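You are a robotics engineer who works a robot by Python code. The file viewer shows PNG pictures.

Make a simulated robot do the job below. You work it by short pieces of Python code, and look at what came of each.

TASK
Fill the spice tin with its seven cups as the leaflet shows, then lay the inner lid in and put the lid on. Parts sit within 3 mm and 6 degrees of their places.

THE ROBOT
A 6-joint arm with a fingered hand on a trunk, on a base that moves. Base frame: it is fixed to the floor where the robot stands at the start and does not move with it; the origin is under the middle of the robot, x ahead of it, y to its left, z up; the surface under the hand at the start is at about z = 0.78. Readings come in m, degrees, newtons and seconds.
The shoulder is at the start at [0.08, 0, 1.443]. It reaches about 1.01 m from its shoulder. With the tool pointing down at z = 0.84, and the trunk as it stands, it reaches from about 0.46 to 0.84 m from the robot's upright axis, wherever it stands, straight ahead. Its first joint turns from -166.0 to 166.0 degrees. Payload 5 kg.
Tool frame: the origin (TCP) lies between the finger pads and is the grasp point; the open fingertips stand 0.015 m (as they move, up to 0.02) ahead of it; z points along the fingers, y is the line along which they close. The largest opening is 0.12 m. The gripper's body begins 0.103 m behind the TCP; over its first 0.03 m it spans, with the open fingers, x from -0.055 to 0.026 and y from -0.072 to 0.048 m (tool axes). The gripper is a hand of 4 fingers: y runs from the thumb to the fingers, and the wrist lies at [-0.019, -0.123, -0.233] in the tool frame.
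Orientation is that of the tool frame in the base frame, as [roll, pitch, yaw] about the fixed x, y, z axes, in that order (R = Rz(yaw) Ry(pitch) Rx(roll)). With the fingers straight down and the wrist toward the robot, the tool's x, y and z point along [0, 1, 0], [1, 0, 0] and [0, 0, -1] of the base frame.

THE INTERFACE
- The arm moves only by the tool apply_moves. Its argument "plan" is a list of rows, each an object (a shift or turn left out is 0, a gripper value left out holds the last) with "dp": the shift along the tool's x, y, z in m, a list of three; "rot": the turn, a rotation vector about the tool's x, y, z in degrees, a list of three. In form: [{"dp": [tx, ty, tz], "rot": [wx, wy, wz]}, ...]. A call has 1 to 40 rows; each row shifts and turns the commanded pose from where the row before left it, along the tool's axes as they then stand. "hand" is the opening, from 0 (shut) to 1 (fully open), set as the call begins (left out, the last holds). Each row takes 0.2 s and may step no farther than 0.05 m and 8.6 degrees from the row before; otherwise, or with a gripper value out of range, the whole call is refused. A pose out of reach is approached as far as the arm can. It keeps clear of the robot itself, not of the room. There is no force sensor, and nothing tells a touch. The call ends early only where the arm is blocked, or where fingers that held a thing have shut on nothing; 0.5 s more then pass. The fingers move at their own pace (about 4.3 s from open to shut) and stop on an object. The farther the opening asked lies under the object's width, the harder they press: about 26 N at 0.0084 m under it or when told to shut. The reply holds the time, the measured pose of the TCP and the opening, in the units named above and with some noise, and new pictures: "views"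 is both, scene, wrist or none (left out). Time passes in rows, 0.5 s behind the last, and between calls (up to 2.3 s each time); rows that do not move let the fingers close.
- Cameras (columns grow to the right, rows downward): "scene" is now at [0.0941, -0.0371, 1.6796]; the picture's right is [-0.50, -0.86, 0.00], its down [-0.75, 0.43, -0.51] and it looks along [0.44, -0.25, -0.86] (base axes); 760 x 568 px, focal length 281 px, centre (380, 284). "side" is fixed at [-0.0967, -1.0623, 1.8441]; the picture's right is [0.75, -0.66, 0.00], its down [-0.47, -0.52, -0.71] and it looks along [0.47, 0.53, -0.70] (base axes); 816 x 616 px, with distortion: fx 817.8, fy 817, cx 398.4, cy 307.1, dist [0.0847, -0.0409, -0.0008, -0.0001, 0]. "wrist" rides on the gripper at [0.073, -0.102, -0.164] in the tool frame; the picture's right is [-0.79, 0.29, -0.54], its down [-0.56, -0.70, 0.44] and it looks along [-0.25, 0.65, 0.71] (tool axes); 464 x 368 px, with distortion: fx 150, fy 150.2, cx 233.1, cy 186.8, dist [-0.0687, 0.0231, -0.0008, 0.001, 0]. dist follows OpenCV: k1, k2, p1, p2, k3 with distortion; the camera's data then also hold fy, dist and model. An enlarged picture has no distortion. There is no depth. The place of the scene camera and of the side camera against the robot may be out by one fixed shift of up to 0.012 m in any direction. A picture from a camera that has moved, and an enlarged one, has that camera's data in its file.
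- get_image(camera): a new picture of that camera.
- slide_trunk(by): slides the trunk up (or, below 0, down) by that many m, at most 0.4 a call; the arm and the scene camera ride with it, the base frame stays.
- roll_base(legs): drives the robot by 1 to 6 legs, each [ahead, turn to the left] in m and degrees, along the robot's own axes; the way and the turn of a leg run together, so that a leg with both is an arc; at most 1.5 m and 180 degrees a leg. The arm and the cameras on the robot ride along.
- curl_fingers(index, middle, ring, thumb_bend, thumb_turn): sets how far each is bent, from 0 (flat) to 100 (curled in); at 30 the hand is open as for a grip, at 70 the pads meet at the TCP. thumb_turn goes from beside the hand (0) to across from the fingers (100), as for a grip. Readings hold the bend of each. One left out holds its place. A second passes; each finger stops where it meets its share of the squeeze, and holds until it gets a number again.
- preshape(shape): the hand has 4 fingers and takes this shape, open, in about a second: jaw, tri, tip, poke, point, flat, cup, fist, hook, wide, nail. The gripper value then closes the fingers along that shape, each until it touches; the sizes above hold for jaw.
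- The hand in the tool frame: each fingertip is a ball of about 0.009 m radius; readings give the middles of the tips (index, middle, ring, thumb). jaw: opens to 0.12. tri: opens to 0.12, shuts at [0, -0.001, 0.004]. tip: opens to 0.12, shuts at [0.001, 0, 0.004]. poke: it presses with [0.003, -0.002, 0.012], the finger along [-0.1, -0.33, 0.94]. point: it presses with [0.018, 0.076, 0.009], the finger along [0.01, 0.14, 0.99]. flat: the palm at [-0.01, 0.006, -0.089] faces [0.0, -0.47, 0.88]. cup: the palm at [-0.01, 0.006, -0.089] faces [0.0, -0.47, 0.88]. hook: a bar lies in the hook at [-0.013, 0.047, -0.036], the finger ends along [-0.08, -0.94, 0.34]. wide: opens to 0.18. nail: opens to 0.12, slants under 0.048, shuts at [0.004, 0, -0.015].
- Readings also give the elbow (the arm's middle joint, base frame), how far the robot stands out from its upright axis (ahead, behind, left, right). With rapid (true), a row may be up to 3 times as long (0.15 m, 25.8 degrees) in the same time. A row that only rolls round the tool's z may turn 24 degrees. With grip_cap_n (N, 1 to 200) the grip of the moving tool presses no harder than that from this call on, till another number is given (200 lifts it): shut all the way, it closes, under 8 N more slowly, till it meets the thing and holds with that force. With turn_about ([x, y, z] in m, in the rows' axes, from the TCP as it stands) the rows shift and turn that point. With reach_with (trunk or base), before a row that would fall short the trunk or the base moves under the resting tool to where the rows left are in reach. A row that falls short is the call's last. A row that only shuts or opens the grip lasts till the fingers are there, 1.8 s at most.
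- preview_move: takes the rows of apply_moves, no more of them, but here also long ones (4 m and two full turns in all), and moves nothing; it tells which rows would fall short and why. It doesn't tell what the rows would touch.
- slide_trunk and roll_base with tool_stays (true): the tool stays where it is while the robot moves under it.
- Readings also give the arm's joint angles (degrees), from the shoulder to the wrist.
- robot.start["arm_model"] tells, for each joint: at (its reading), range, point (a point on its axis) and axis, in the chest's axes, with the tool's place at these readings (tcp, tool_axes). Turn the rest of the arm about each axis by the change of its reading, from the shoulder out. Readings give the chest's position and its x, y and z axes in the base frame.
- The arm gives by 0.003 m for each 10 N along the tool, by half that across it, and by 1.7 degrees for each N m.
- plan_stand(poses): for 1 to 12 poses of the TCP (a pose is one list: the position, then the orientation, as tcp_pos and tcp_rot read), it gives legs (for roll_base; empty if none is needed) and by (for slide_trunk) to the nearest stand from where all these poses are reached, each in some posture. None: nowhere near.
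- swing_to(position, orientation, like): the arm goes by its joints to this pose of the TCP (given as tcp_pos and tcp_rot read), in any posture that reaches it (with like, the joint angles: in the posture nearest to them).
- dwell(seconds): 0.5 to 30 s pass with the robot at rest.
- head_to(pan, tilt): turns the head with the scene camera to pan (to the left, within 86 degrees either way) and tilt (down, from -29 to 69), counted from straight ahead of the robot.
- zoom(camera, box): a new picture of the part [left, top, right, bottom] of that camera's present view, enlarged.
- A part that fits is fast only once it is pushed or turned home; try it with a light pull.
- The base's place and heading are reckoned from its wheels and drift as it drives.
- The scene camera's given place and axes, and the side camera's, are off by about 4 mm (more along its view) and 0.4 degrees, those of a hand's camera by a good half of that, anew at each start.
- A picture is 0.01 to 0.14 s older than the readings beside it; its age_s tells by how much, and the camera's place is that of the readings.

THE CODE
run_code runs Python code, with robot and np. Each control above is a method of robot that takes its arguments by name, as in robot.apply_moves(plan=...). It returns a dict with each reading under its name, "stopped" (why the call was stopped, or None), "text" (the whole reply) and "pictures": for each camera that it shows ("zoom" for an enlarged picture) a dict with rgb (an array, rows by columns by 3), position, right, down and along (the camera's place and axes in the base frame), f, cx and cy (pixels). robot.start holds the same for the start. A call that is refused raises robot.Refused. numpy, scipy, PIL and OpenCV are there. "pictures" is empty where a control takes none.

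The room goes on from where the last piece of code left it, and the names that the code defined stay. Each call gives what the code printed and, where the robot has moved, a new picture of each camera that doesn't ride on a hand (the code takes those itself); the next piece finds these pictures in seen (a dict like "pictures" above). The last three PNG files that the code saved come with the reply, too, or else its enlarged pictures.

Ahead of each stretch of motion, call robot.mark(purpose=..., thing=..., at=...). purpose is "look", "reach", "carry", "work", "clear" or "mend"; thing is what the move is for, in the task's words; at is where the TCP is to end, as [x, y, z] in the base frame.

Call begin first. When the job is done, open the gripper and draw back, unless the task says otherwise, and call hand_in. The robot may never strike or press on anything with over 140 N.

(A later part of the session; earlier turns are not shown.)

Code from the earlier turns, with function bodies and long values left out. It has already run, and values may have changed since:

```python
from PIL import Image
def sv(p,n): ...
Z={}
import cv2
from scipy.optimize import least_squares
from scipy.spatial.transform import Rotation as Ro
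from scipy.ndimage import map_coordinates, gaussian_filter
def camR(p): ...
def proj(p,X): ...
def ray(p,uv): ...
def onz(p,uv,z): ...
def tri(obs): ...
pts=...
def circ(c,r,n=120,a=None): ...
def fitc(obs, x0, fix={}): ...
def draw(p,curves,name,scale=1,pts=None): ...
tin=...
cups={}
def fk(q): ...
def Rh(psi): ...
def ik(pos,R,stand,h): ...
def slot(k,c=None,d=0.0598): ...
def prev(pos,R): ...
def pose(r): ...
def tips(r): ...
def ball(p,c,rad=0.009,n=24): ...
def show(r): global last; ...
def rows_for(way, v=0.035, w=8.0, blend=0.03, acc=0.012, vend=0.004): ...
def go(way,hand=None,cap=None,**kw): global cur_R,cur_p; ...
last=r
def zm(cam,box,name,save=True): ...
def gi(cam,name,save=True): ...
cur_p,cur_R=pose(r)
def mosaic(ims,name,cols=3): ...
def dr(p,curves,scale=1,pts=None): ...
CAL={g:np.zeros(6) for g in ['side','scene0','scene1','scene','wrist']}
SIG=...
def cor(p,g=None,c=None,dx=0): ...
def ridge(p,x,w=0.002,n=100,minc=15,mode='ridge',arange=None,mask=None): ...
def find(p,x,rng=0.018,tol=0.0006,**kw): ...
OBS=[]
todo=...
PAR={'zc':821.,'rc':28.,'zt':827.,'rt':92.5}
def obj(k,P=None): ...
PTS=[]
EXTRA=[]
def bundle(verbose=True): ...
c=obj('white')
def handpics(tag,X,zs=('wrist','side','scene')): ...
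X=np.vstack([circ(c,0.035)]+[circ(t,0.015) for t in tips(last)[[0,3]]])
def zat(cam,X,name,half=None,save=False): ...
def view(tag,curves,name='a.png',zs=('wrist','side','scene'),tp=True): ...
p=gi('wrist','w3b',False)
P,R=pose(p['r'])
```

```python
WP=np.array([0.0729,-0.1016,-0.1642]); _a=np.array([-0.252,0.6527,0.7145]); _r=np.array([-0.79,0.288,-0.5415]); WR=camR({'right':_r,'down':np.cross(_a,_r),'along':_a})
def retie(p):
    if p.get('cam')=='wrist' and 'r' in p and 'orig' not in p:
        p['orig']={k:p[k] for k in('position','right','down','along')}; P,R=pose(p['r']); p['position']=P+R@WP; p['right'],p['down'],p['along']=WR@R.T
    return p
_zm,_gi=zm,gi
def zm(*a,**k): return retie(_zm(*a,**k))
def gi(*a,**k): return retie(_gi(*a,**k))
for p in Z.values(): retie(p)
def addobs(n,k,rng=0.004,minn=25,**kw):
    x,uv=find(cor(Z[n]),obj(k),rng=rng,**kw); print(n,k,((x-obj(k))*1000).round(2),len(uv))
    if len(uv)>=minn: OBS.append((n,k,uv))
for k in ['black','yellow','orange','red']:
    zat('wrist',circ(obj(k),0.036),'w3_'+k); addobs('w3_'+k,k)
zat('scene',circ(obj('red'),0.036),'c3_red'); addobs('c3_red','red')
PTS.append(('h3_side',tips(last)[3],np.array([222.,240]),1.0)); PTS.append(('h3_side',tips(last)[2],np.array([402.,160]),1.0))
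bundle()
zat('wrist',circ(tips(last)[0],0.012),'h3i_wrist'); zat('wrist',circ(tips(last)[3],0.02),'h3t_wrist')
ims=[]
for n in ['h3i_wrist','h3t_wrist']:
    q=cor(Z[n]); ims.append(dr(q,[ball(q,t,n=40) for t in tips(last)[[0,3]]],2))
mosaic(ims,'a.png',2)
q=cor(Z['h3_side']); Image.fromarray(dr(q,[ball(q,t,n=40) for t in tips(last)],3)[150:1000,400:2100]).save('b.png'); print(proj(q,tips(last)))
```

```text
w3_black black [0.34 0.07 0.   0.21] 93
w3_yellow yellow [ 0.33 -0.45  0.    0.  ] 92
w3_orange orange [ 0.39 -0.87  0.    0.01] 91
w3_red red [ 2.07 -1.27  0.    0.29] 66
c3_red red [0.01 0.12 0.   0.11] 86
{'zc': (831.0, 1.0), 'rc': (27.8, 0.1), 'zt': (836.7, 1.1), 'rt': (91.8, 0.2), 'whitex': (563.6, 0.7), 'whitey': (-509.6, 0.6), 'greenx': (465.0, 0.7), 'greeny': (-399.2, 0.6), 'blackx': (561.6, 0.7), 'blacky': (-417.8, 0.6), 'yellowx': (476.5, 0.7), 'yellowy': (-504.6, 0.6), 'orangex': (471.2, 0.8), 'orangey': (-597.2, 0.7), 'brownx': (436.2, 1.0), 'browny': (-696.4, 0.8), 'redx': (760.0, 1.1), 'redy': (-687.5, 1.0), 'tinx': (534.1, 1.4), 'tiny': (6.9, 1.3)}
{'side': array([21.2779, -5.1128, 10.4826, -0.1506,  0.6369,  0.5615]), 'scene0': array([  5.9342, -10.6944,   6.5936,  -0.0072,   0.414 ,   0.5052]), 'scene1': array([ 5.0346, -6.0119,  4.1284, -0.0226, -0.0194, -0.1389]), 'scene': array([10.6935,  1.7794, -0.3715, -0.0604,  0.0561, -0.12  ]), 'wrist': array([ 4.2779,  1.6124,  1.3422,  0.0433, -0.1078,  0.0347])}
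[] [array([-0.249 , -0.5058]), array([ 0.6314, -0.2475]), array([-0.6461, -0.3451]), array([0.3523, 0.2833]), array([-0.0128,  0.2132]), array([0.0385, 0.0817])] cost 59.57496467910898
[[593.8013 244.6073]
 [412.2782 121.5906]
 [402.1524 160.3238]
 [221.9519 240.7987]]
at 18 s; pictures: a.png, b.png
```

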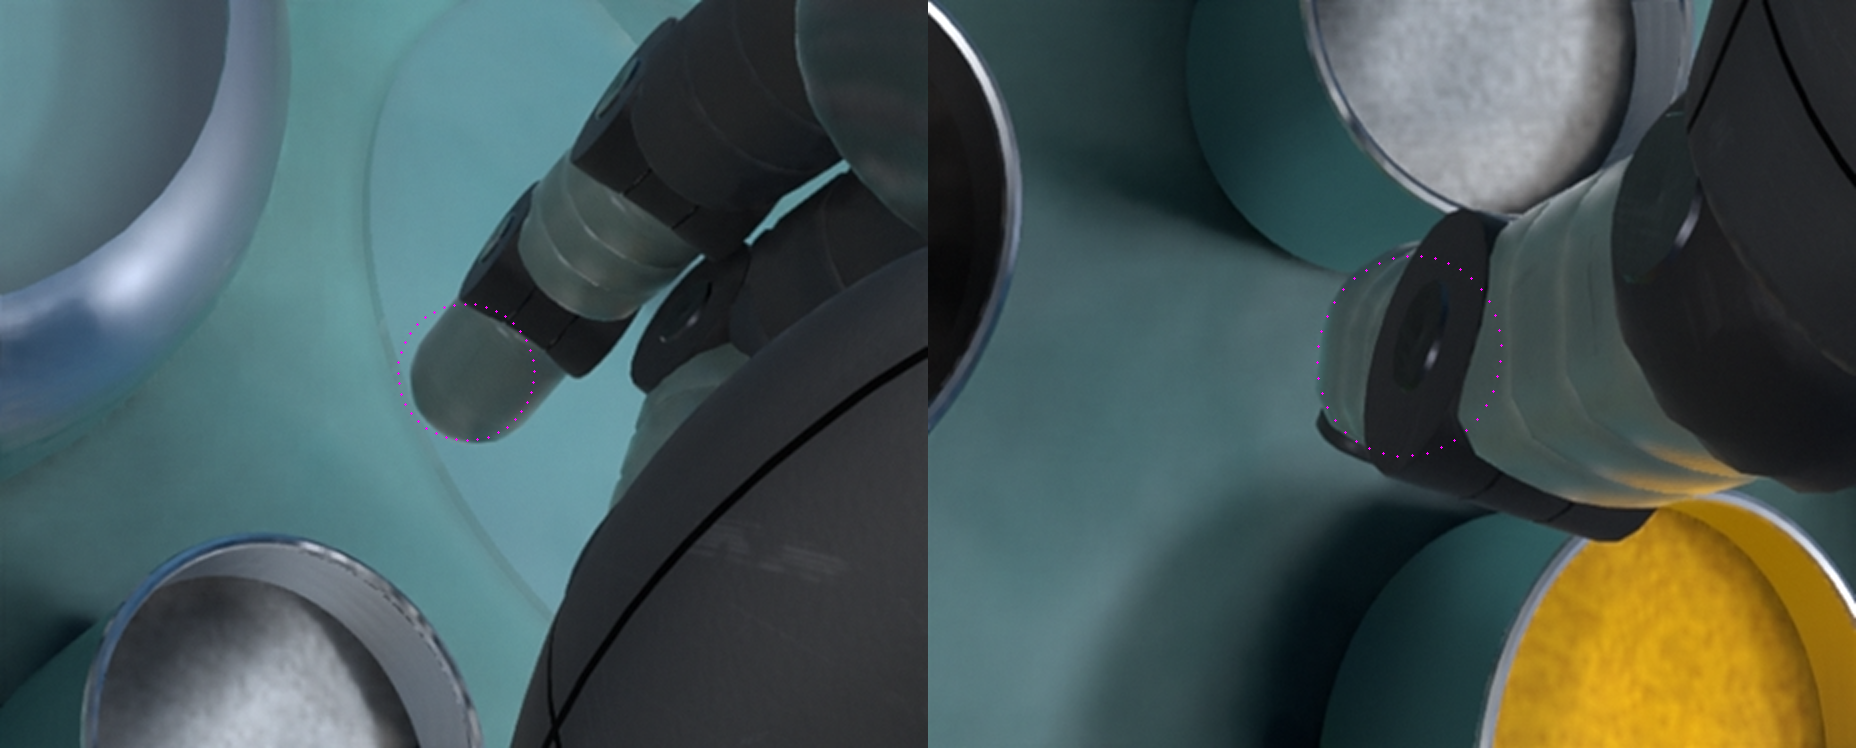

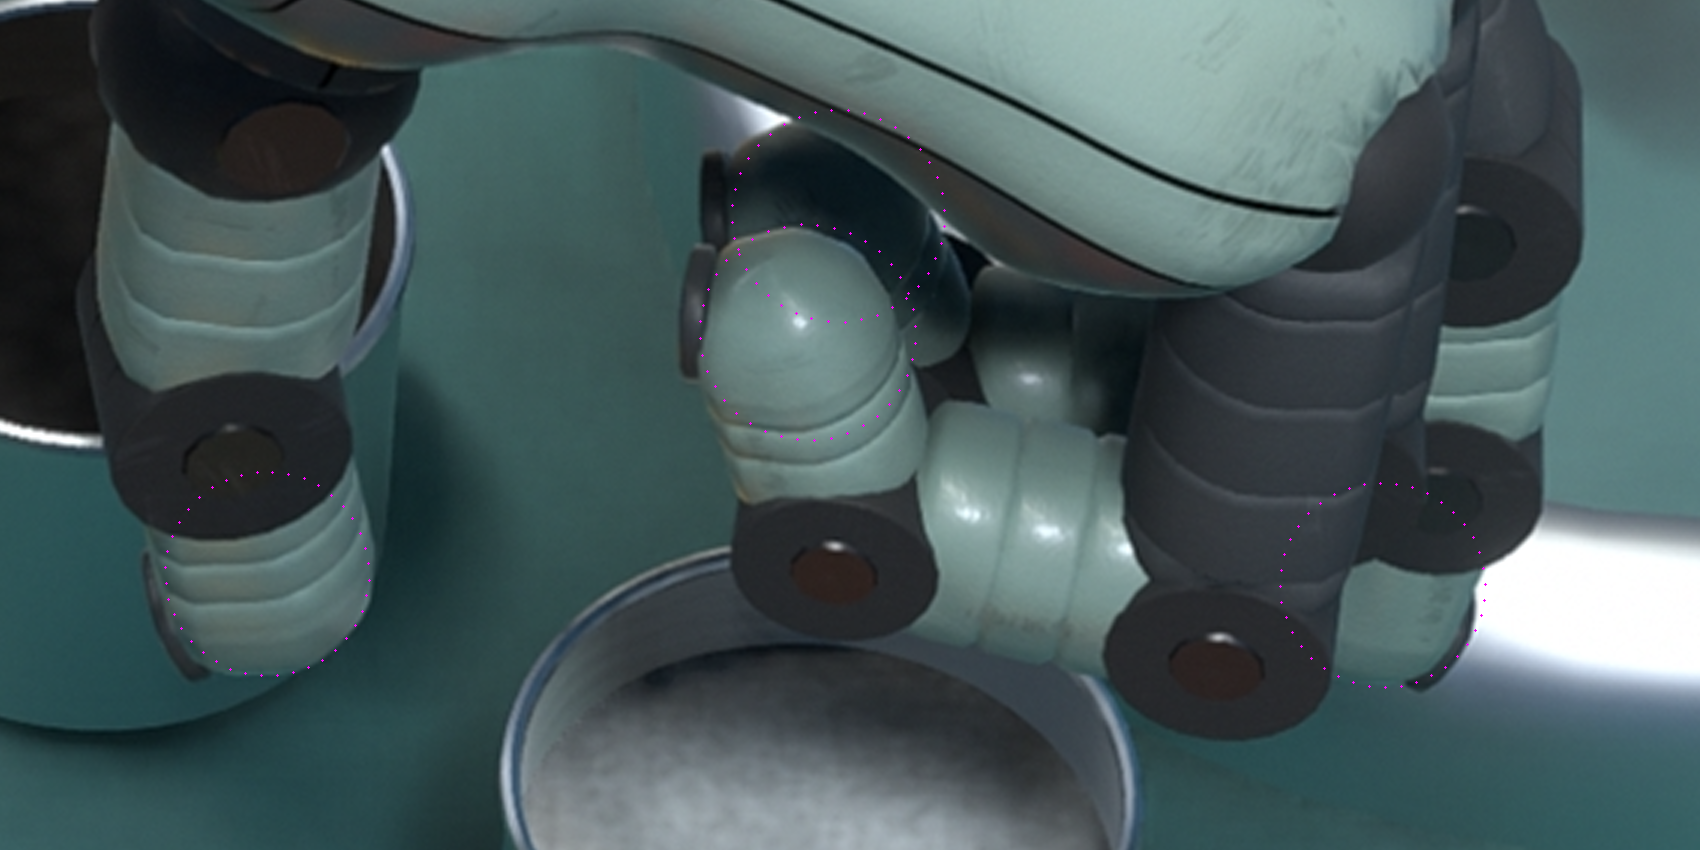

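```python
PTS.append(('h3i_wrist',tips(last)[0],np.array([475.,378])/2-0.25,0.35)); PTS.append(('h3t_wrist',tips(last)[3],np.array([486.,354])/2-0.25,0.6))
import inspect
SST=0.6
def bundle(verbose=True):
    keys=list(PAR); gs=list(CAL); stops=sorted({Z[n]['r']['t'] for n,_,_ in OBS if Z[n]['cam']=='wrist'})
    pre=[(Z[n],k,ray(Z[n],uv)@camR(Z[n]).T,camR(Z[n])) for n,k,uv in OBS]
    def un(v): return dict(zip(keys,v)),{g:v[len(keys)+6*i:len(keys)+6*i+6] for i,g in enumerate(gs)},dict(zip(stops,v[len(keys)+6*len(gs):].reshape(-1,3)))
    def res(v,det=False):
        P,C,S=un(v); out=[]; Rg={g:Ro.from_rotvec(np.radians(C[g][3:])).as_matrix() for g in gs}
        for p,k,rc,R in pre:
            g=p.get('grp',p['cam']); o=p['position']+R.T@C[g][:3]*1e-3+(S[p['r']['t']]*1e-3 if g=='wrist' else 0); r=rc@(Rg[g]@R); x=obj(k,P)
            X=o+r*((x[2]-o[2])/r[:,2])[:,None]; d=(np.linalg.norm(X[:,:2]-x[:2],axis=1)-x[3])*1000
            out.append(d if det else d/0.25*np.sqrt(6/max(len(d),40)))
        for n,X,uv,s in PTS:
            p=Z[n]; q=cor(p,c=C[p.get('grp',p['cam'])]); d=(proj(q,X)[0]-uv)*np.linalg.norm(X-q['position'])/q['f']*1000; out.append(d if det else d/s)
        if det: return out
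        return np.concatenate(out+[C[g]/SIG[g] for g in gs]+[S[s]/SST for s in stops]+[np.atleast_1d(f(P)) for f in EXTRA])
    s=least_squares(res,np.r_[[PAR[k] for k in keys],np.concatenate([CAL[g] for g in gs]),np.zeros(3*len(stops))],method='lm')
    P,C,S=un(s.x); PAR.update(P); CAL.update(C); sd=np.sqrt(np.diag(np.linalg.pinv(s.jac.T@s.jac)))
    if verbose:
        print({k:(round(float(P[k]),1),round(float(sd[i]),1)) for i,k in enumerate(keys)}); print({g:CAL[g].round(2) for g in('side','scene','wrist')},{k:v.round(1) for k,v in S.items()})
        dd=res(s.x,True); print([(n,k,round(float(np.sqrt(np.mean(d**2))),2)) for (n,k,_),d in zip(OBS,dd) if np.sqrt(np.mean(d**2))>0.35],[d.round(1) for d in dd[len(OBS):]],'cost',s.cost)
bundle()
c=obj('white'); err=np.array(last['tcp_pos'])-cur_p
tgt=np.array([c[0],c[1],c[2]-0.004])+Rh(-42)@[0.0007,0.001,0]
go([(tgt-err*[1,1,0],Rh(-42))],hand=0.58,v=0.012,acc=0.008)
print('miss mm',(np.array(last['tcp_pos'])-tgt)*1000)
X=np.vstack([circ(c,0.035)]+[circ(t,0.015) for t in tips(last)[[0,3]]]); handpics('h4',X,('wrist','side')); view('h4',[circ(c,c[3],40)],zs=('wrist','side'))
```

```text
{'zc': (830.1, 0.7), 'rc': (27.9, 0.1), 'zt': (835.8, 0.9), 'rt': (92.0, 0.3), 'whitex': (564.2, 0.4), 'whitey': (-509.0, 0.4), 'greenx': (465.4, 0.5), 'greeny': (-398.4, 0.5), 'blackx': (562.1, 0.4), 'blacky': (-416.9, 0.4), 'yellowx': (477.0, 0.5), 'yellowy': (-504.0, 0.4), 'orangex': (471.7, 0.5), 'orangey': (-596.8, 0.6), 'brownx': (436.8, 0.7), 'browny': (-696.3, 0.8), 'redx': (761.2, 0.9), 'redy': (-687.0, 0.9), 'tinx': (534.3, 1.3), 'tiny': (8.8, 1.5)}
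{'side': array([22.11, -4.66,  9.06, -0.18,  0.68,  0.6 ]), 'scene': array([10.03,  1.53, -1.25, -0.06,  0.1 , -0.08]), 'wrist': array([ 3.36,  1.06,  1.23,  0.03, -0.07,  0.07])} {12.7: array([ 0.2, -0.1,  0.4]), 16.5: array([ 0.6, -0.4, -0.3]), 18.4: array([-0.7,  0.4, -0.2])}
[] [array([-0.2, -0.3]), array([ 0.7, -0.1]), array([-0.6, -0.2]), array([0.5, 0.4]), array([0.1, 0.3]), array([0.1, 0.2]), array([-0.2, -0.2]), array([0.6, 0.5])] cost 56.58576044466728
5 rows
{'stopped': None, 't': 19.8, 'tcp_pos': [0.5633, -0.5102, 0.8256], 'tcp_rot': [179.9, 0.1, 48.0], 'grip_width': 0.0699, 'bend': [46.0, 93.0, 95.0, 46.0, 100.0], 'fingertips': [[-0.0004, 0.0428, 0.0047], [-0.0124, -0.0035, -0.0551], [-0.0328, -0.0081, -0.0646], [0.0003, -0.0447, 0.0031]], 'joint angles': [0.1, 4.0, 0.0, 114.4, -12.6, -83.3, 18.4]}
  cmd [ 0.5631 -0.5108  0.8261] err mm [ 0.2029  0.6115 -0.5068]
miss mm [-2.1401 -1.0871 -0.5068]
at 20 s; pictures: scene, side, a.png
```

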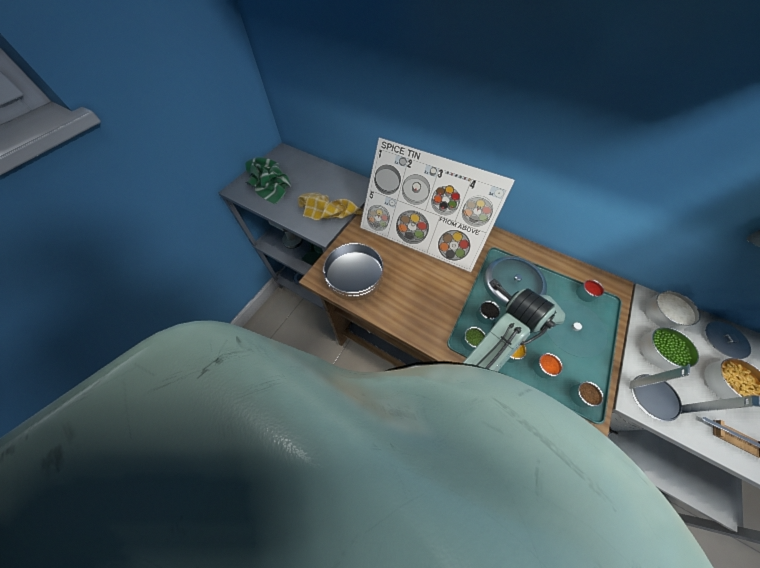

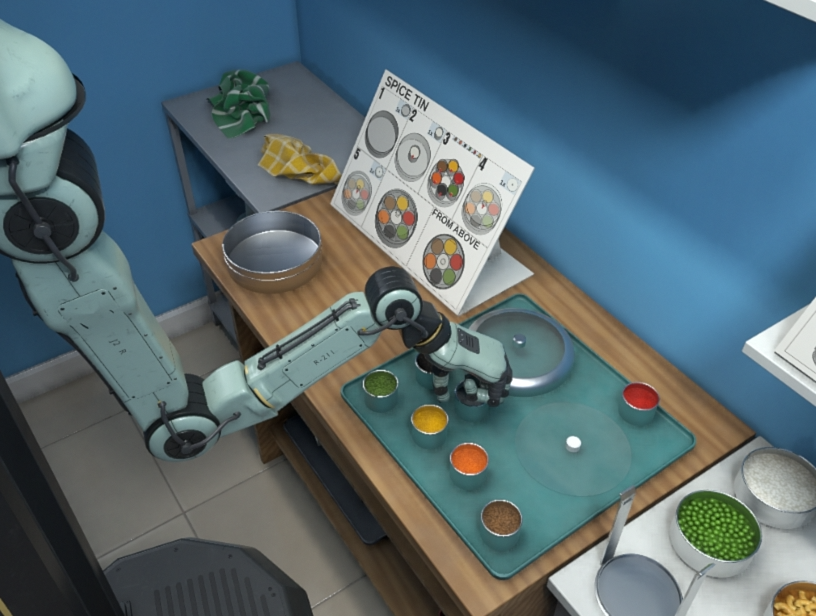

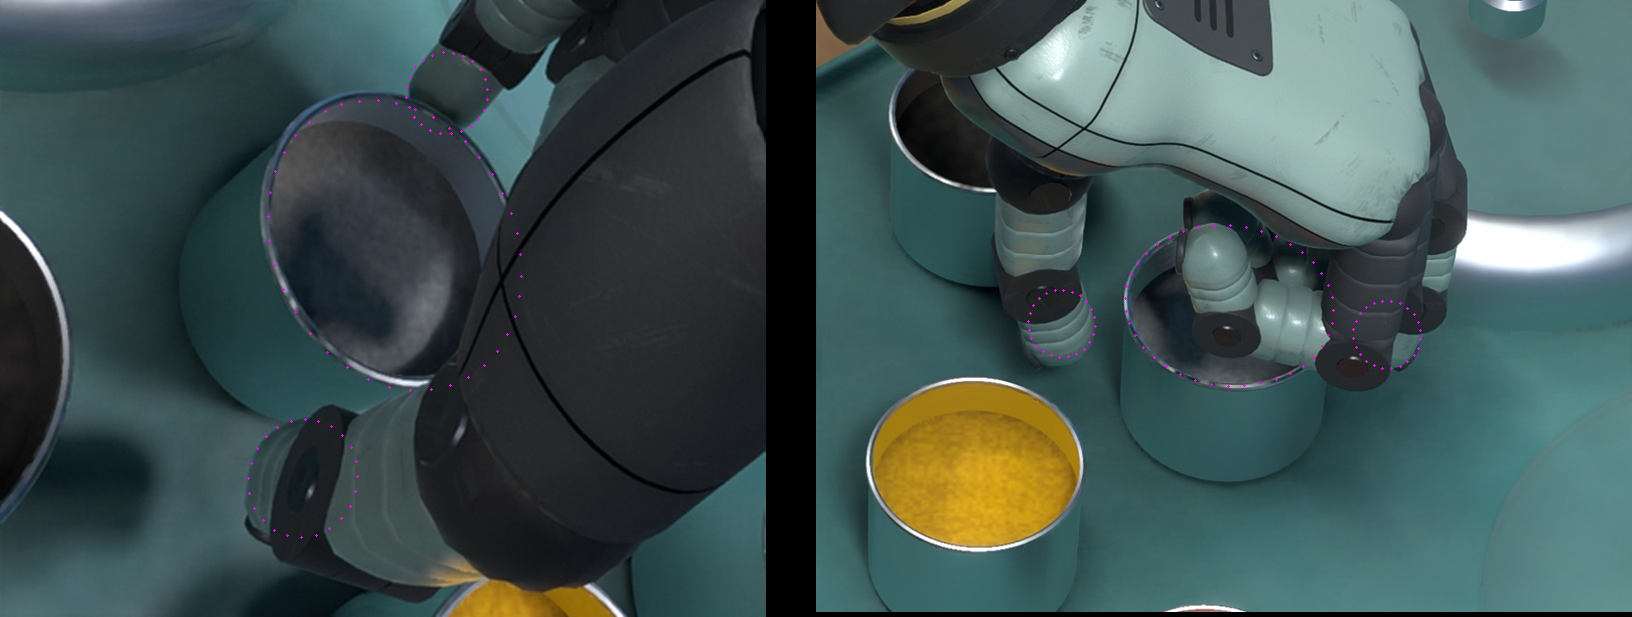

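```python
handpics('h4b',X,('wrist','side'))
for n in ['w2','h3_wrist','w3_black','h4_wrist','h4b_wrist']:
    p=Z[n]; o=p['orig']; R=camR(o).T@WR; print(n,'tcp from cam',o['position']-R@WP,Ro.from_matrix(R).as_euler('xyz',degrees=True).round(2),p['r']['tcp_pos'],p['r']['tcp_rot'])
for cam in('wrist','side'):
    a,b=[cv2.cvtColor(Z[t+'_'+cam]['rgb'],cv2.COLOR_RGB2GRAY).astype(np.float32) for t in('h4','h4b')]
    if cam=='wrist': a,b=a[:,:140],b[:,:140]
    else: a,b=a[:250,150:640],b[:250,150:640]
    print(cam,cv2.phaseCorrelate(a,b))
q=cor(Z['h4b_wrist']); uv=(np.array([(266,200),(280,145),(320,104),(365,93),(410,102),(460,134),(498,188),(275,275),(305,332),(355,372),(405,384)])+0.5)/1.65-0.5
x,e=fitc([(q,uv)],c,{3:c[3]}); print(x,e); x,e=fitc([(q,uv)],c,{2:c[2]}); print(x,e)
P,R=pose(last); print('in tool',R.T@(x[:3]-P)*1000)
for k in ['black','yellow','orange']:
    zat('wrist',circ(obj(k),0.036),'w4_'+k); addobs('w4_'+k,k)
view('h4b',[circ(x,x[3],40)],zs=('wrist','side'))
```

```text
w2 tcp from cam [ 0.5903 -0.476   0.9403] [179.94  -0.02  68.87] [0.5888, -0.4742, 0.9406] [-179.9, 0.0, 68.9]
h3_wrist tcp from cam [ 0.5671 -0.5046  0.8571] [179.81   0.03  47.93] [0.5683, -0.5057, 0.8573] [179.7, 0.0, 48.0]
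w3_black tcp from cam [ 0.5671 -0.5046  0.8571] [179.81   0.03  47.93] [0.5683, -0.5057, 0.8573] [179.7, 0.0, 48.0]
h4_wrist tcp from cam [ 0.5626 -0.5113  0.825 ] [179.82   0.06  48.05] [0.5633, -0.5102, 0.8256] [179.9, 0.1, 48.0]
h4b_wrist tcp from cam [ 0.5626 -0.5113  0.825 ] [179.82   0.06  48.05] [0.5633, -0.5102, 0.8256] [179.9, 0.1, 48.0]
wrist ((0.025603589784864766, 0.5278470113096034), 1.016575943770232)
side ((-0.0021793308133624123, 0.011736892955781286), 0.9567004624023437)
[ 0.5652 -0.5077  0.8311  0.0279] 0.28937076995122735
[ 0.5654 -0.5084  0.8301  0.028 ] 0.29117454116959224
in tool [ 2.7371  0.4086 -4.5109]
w4_black black [1.07 0.32 0.   0.04] 98
w4_yellow yellow [ 0.95 -0.02  0.   -0.06] 89
w4_orange orange [ 0.96 -0.07  0.   -0.06] 100
at 20 s; pictures: a.png
```

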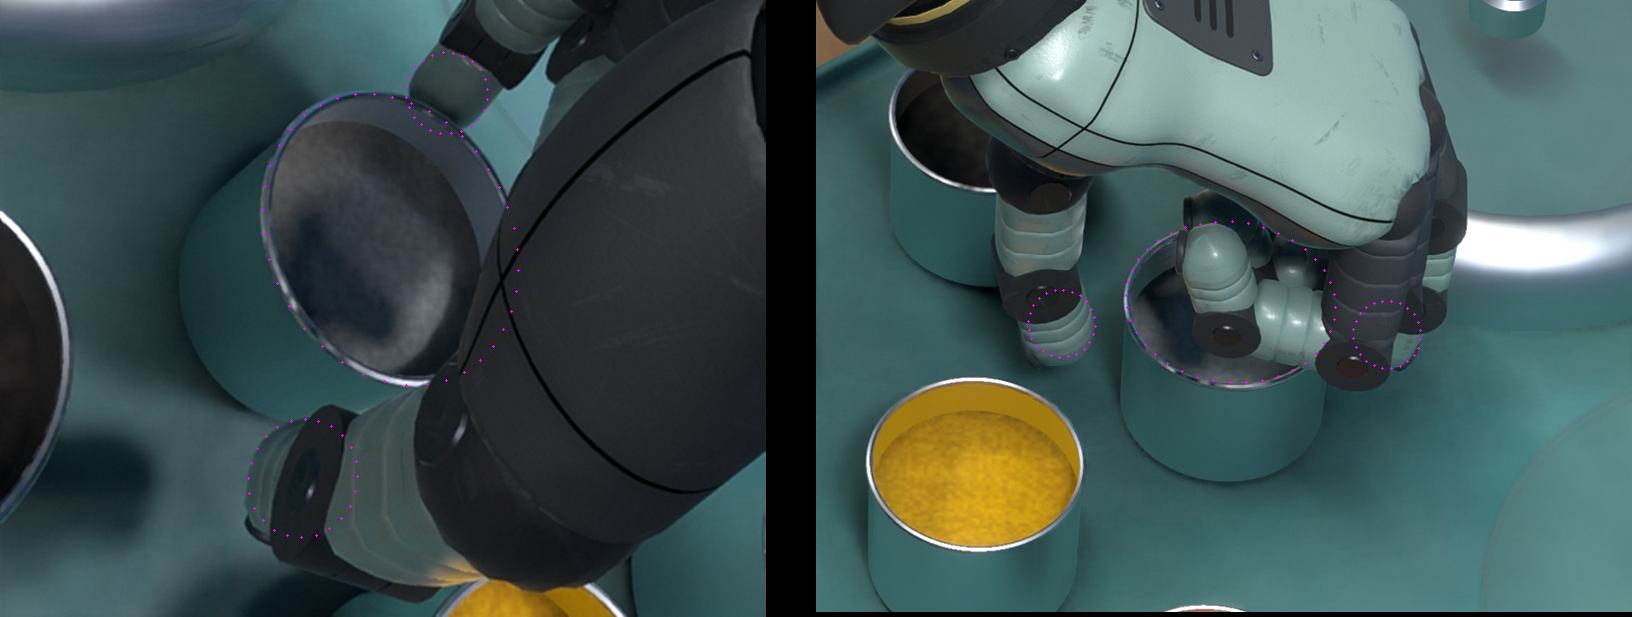

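```python
def grip(h,cap=None,n=1):
    a={} if cap is None else {'grip_cap_n':cap}
    r=robot.apply_moves(plan=[{'dp':[0,0,0]}]*n,hand=float(h),**a); show(r); return r
grip(0,8)
handpics('h5',X,('wrist','side')); view('h5',[circ(x,x[3],40)],zs=('wrist','side'))
```

```text
{'stopped': None, 't': 21.5, 'tcp_pos': [0.5634, -0.51, 0.8257], 'tcp_rot': [179.9, 0.2, 48.0], 'grip_width': 0.0495, 'bend': [53.0, 97.0, 99.0, 53.0, 100.0], 'fingertips': [[0.0001, 0.0338, 0.0053], [-0.0123, -0.0052, -0.0628], [-0.0335, -0.0081, -0.0713], [-0.0006, -0.0371, 0.0037]], 'joint angles': [0.0, 4.0, 0.0, 114.5, -12.6, -83.3, 18.4]}
  cmd [ 0.5631 -0.5108  0.8261] err mm [ 0.3029  0.8115 -0.4068]
at 22 s; pictures: scene, side, a.png
```

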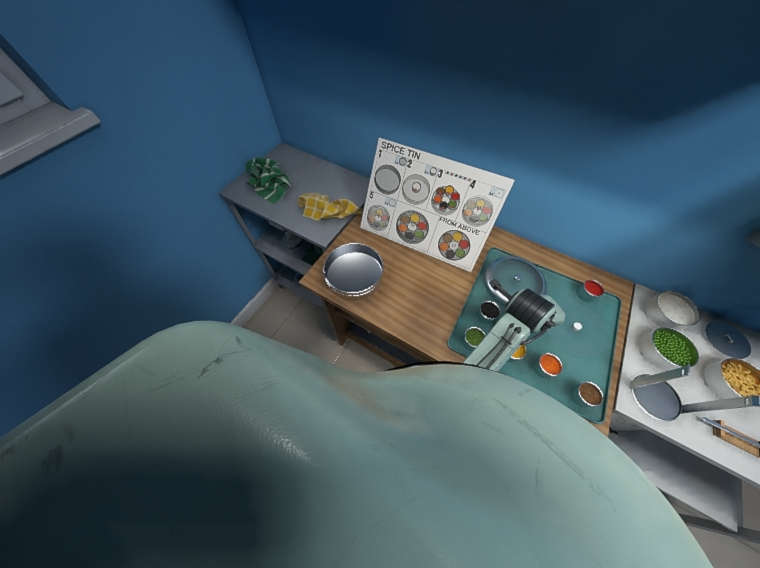

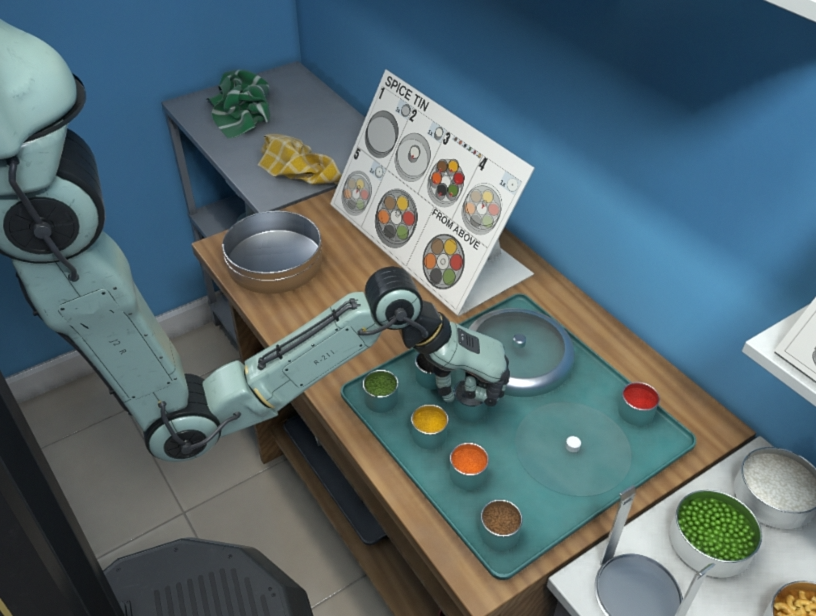

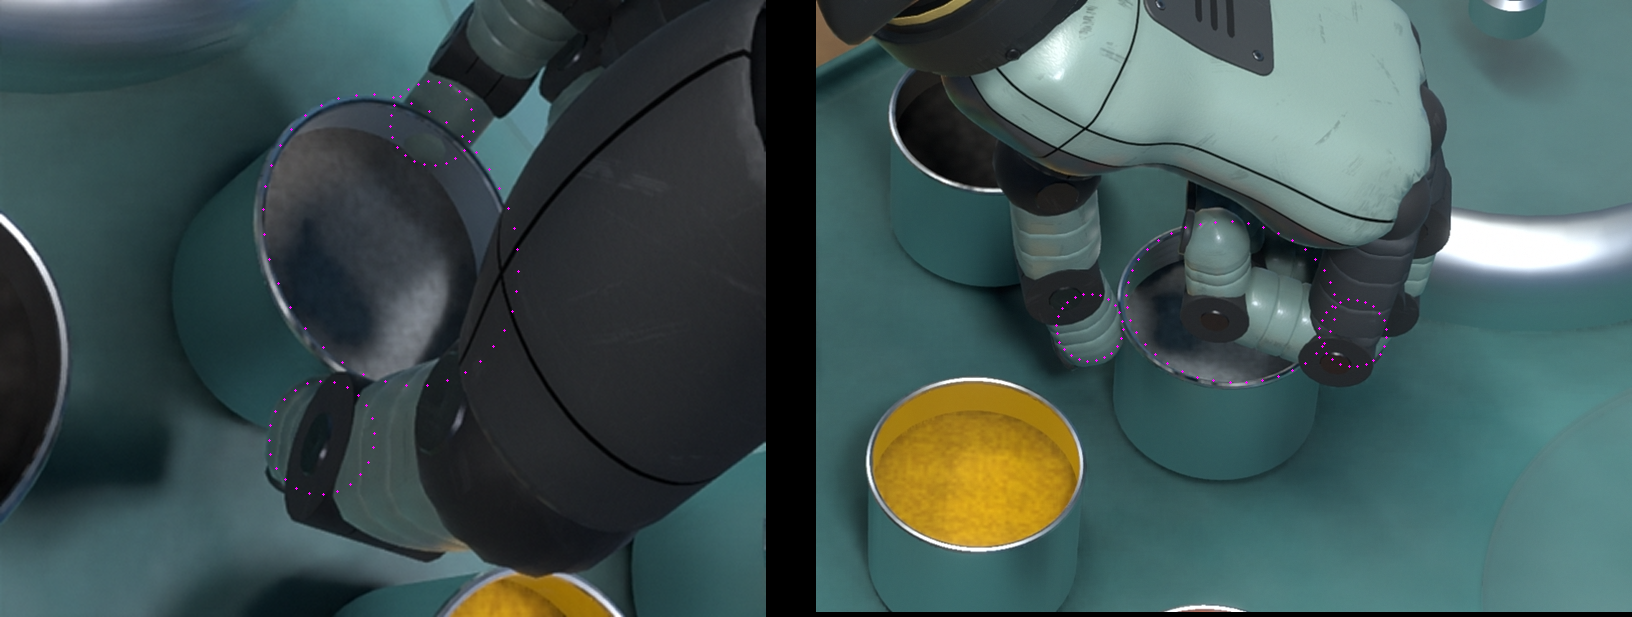

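```python
t=obj('tin'); Rp=Rh(10); inh=np.array([0.0028,-0.0018,-0.0045])
tgt=np.array([t[0],t[1],0.836])-(Rp@inh)*[1,1,0]
robot.mark(purpose='carry',thing='white cup',at=[tgt[0],tgt[1],0.822])
go([(np.r_[cur_p[:2],0.905],cur_R),(np.r_[tgt[:2],0.905],Rp),(tgt,Rp)],blend=[0.025,0.03])
P,R=pose(last); hc=P+R@inh
zat('wrist',circ(hc,0.04),'h6_wrist'); zat('side',circ(t,0.1),'h6_side'); zat('scene',circ(t,0.1),'h6_scene'); zat('wrist',circ(t,0.1),'h6t_wrist')
cv=[circ(hc,0.0279,40),circ(t,t[3],80)]
mosaic([dr(cor(Z[n]),cv,1.65 if 'wrist' in n else 1) for n in['h6_wrist','h6_side','h6t_wrist','h6_scene']],'a.png',2)
```

```text
22 rows
{'stopped': 'stopped in row 12: the held thing left the tool; the commanded pose is now the measured one', 't': 24.3, 'tcp_pos': [0.5491, -0.2497, 0.9045], 'tcp_rot': [-179.9, 0.2, 74.7], 'grip_width': 0.0271, 'bend': [61.0, 93.0, 95.0, 60.0, 100.0], 'fingertips': [[0.0008, 0.0207, 0.005], [-0.012, -0.0052, -0.0569], [-0.0332, -0.0094, -0.0653], [-0.0005, -0.0238, 0.0035]], 'joint angles': [-33.1, 3.3, 0.0, 130.7, -16.4, -99.8, 19.4]}
  cmd [0.5365 0.0063 0.836 ] err mm [  12.5906 -256.0426   68.5   ]
t: 24.3
tcp_pos: [0.5491, -0.2497, 0.9045]
tcp_rot: [-179.9, 0.2, 74.7]
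grip_width: 0.0271
shape: tip
bend: [61.0, 93.0, 95.0, 60.0, 100.0]
fingertips: [[0.0008, 0.0207, 0.005], [-0.012, -0.0052, -0.0569], [-0.0332, -0.0094, -0.0653], [-0.0005, -0.0238, 0.0035]]
joint angles: [-33.1, 3.3, 0.0, 130.7, -16.4, -99.8, 19.4]
elbow: [0.1587, -0.2916, 0.9295]
joints allow a turn about the tool's z of: [40.0, -80.0]
trunk travel left (down, up): [-0.612, 0.228]
robot x, y, heading: [0.026, -0.2769, -21.2]
stands out: [0.533, 0.296, 0.338, 0.338]
chest position: [0.0258, -0.2755, 1.3332]
chest axes: [[0.9329, -0.3601, -0.0001], [0.3601, 0.9329, 0.0003], [0.0, -0.0003, 1.0]]
head pan, tilt: [44.9, 59.9]
stopped in row 12: the held thing left the tool; the commanded pose is now the measured one
Traceback (most recent call last):
  File "code21", line 5, in <module>
    go([(np.r_[cur_p[:2],0.905],cur_R),(np.r_[tgt[:2],0.905],Rp),(tgt,Rp)],blend=[0.025,0.03])
    ~~^^^^^^^^^^^^^^^^^^^^^^^^^^^^^^^^^^^^^^^^^^^^^^^^^^^^^^^^^^^^^^^^^^^^^^^^^^^^^^^^^^^^^^^^
  File "code11", line 42, in go
    if r['stopped']: print(r['text']); raise RuntimeError('stopped')
                                       ^^^^^^^^^^^^^^^^^^^^^^^^^^^^^
RuntimeError: stopped
at 25 s; pictures: scene, side
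```

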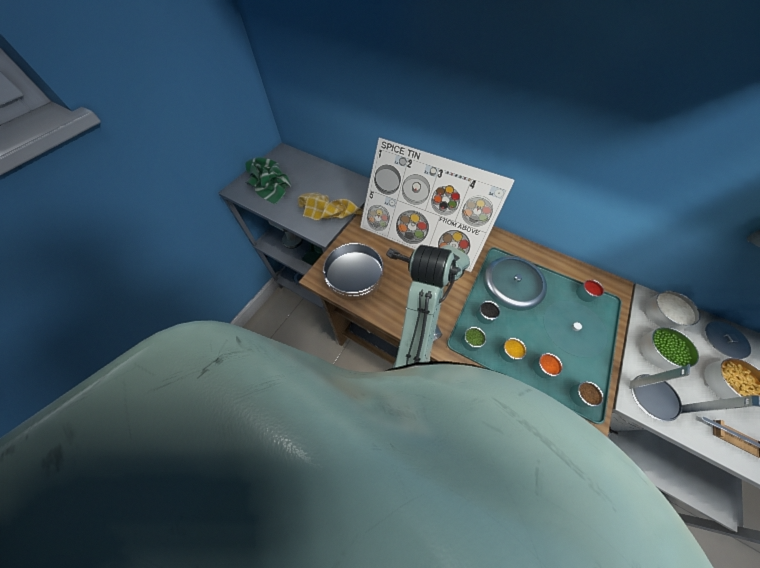

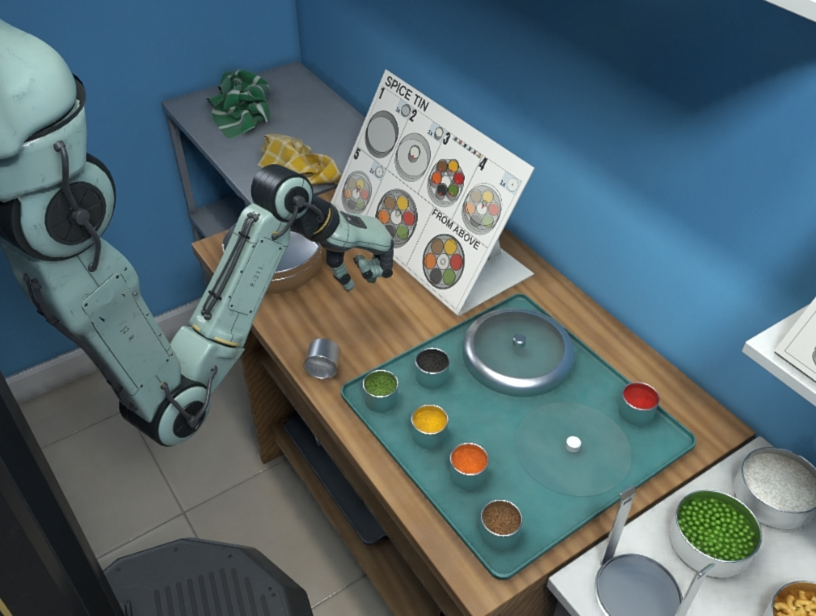

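```python
cur_p,cur_R=pose(last)
zm('side',[254,307,390,409],'f1_side')
gi('wrist','f1_w')
zm('scene',[370,288,497,383],'f1_scene');
```

```text
at 28 s; pictures: f1_side.png, f1_w.png, f1_scene.png
```

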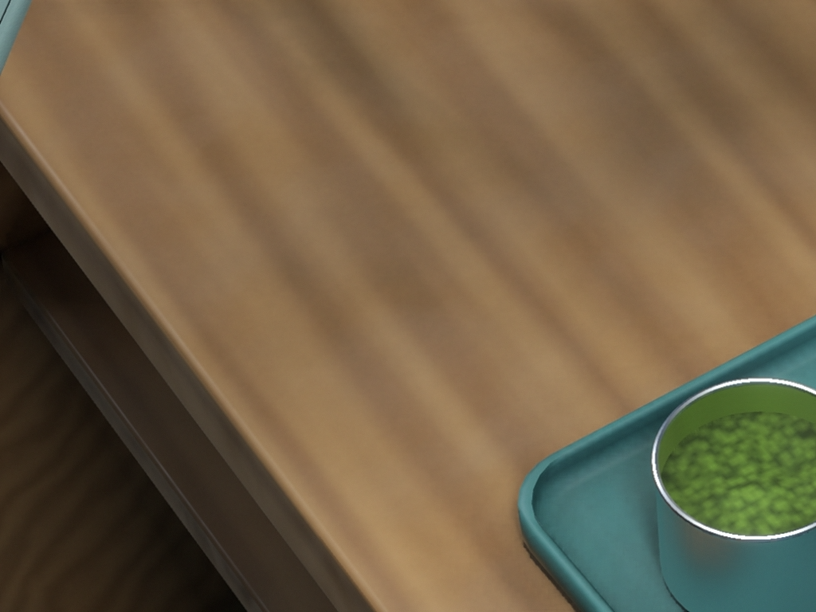

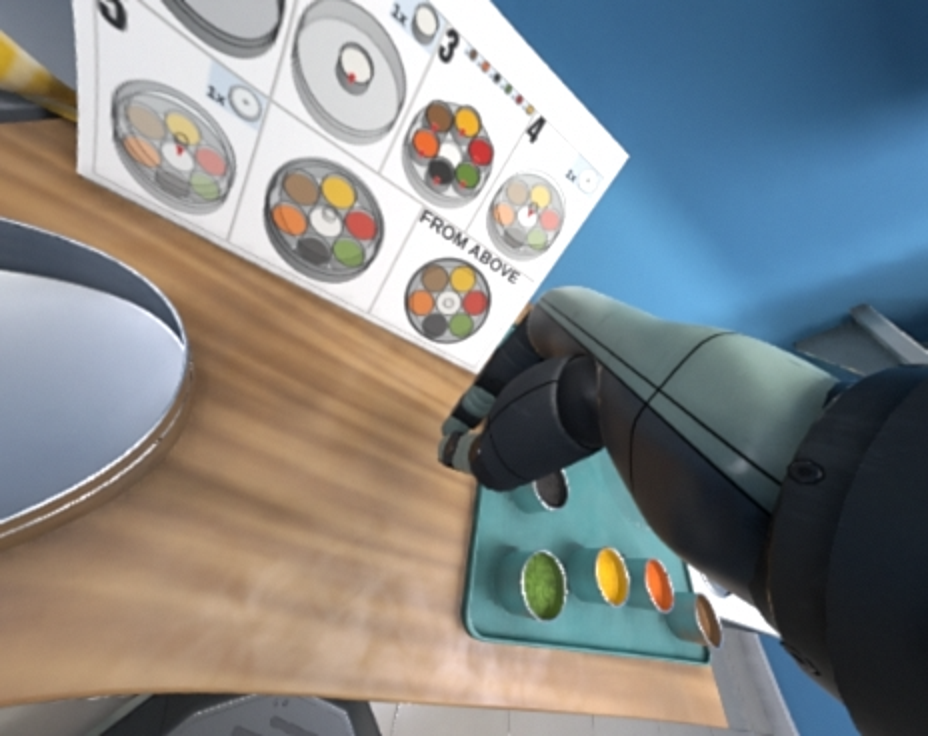

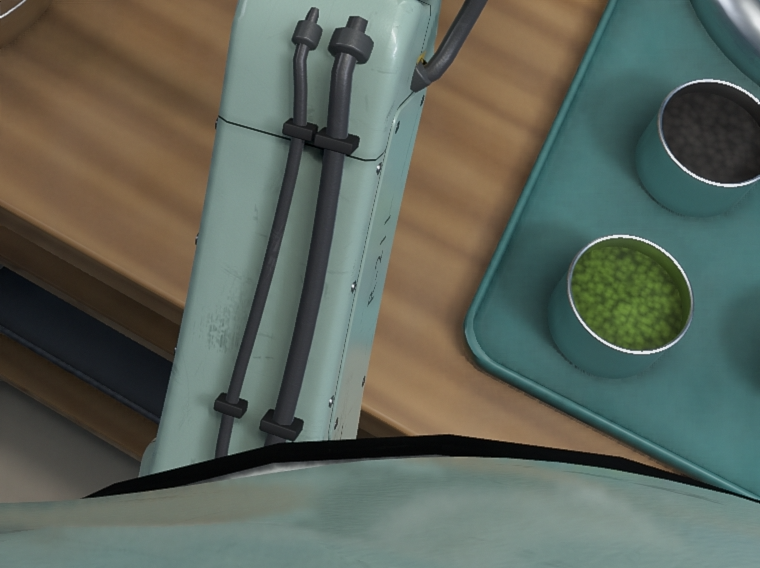

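```python
gi('side','f2_side'); gi('scene','f2_scene'); zm('side',[150,380,465,616],'f2_floor');
```

```text
at 28 s; pictures: f2_side.png, f2_scene.png, f2_floor.png
```

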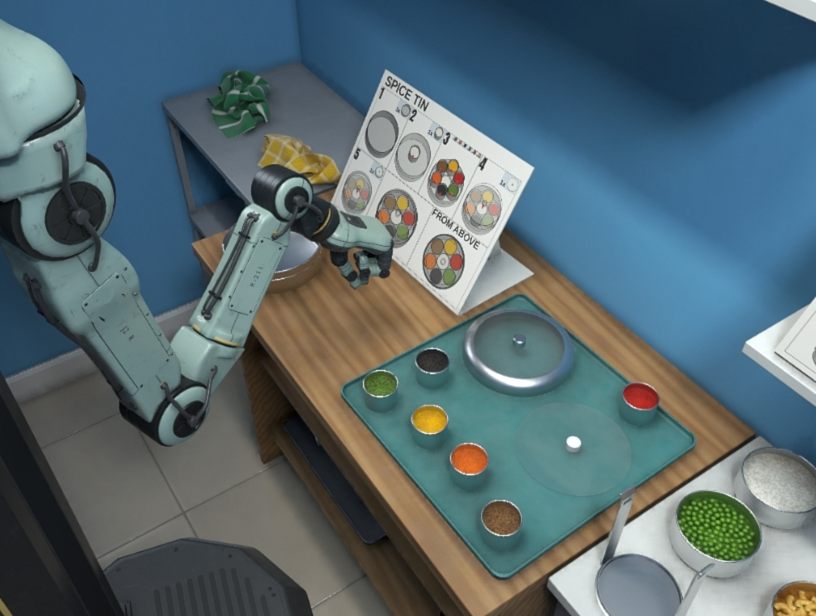

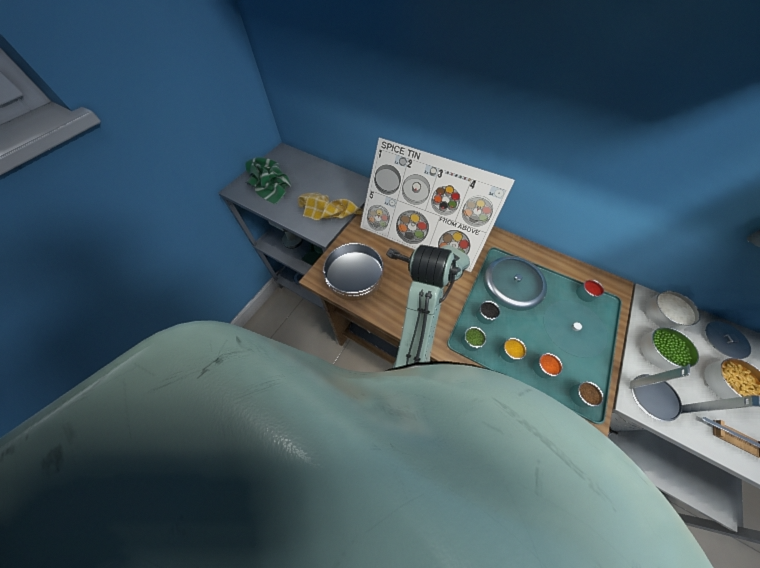

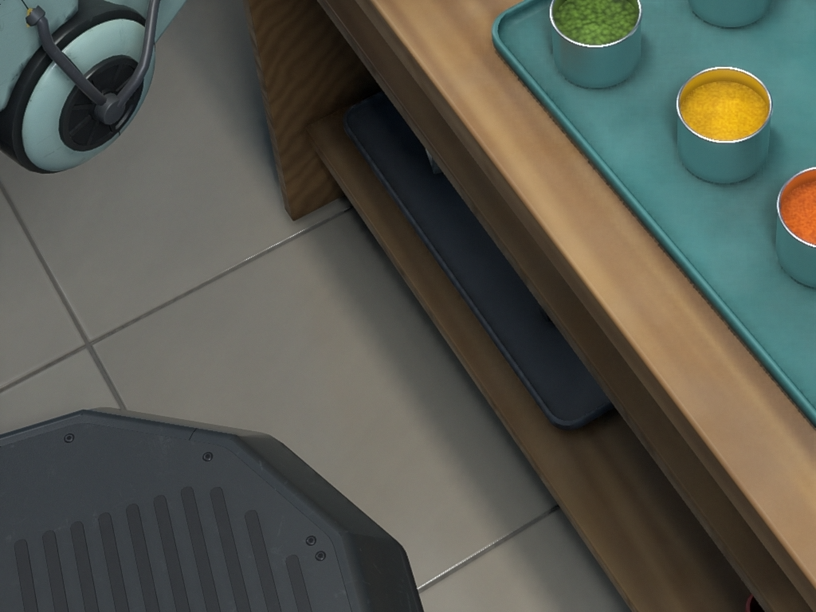

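```python
a=zm('scene',[225,260,425,400],'f3a',False); b=zm('side',[0,300,280,616],'f3b',False); c_=zm('wrist',[0,290,200,368],'f3c',False); d=zm('wrist',[180,290,464,368],'f3d',False); e=zm('side',[300,500,460,616],'f3e',False)
def br(p,g=0.6): return (255*(p['rgb']/255.)**g).astype(np.uint8)
mosaic([br(a),br(b)],'a.png',2); mosaic([br(c_),br(d),br(e)],'b.png',3)
Image.fromarray(seen['side']['rgb'][320:400,280:380]).resize((1000,800),Image.BICUBIC).save('c.png')
```

```text
at 28 s; pictures: a.png, c.png
```

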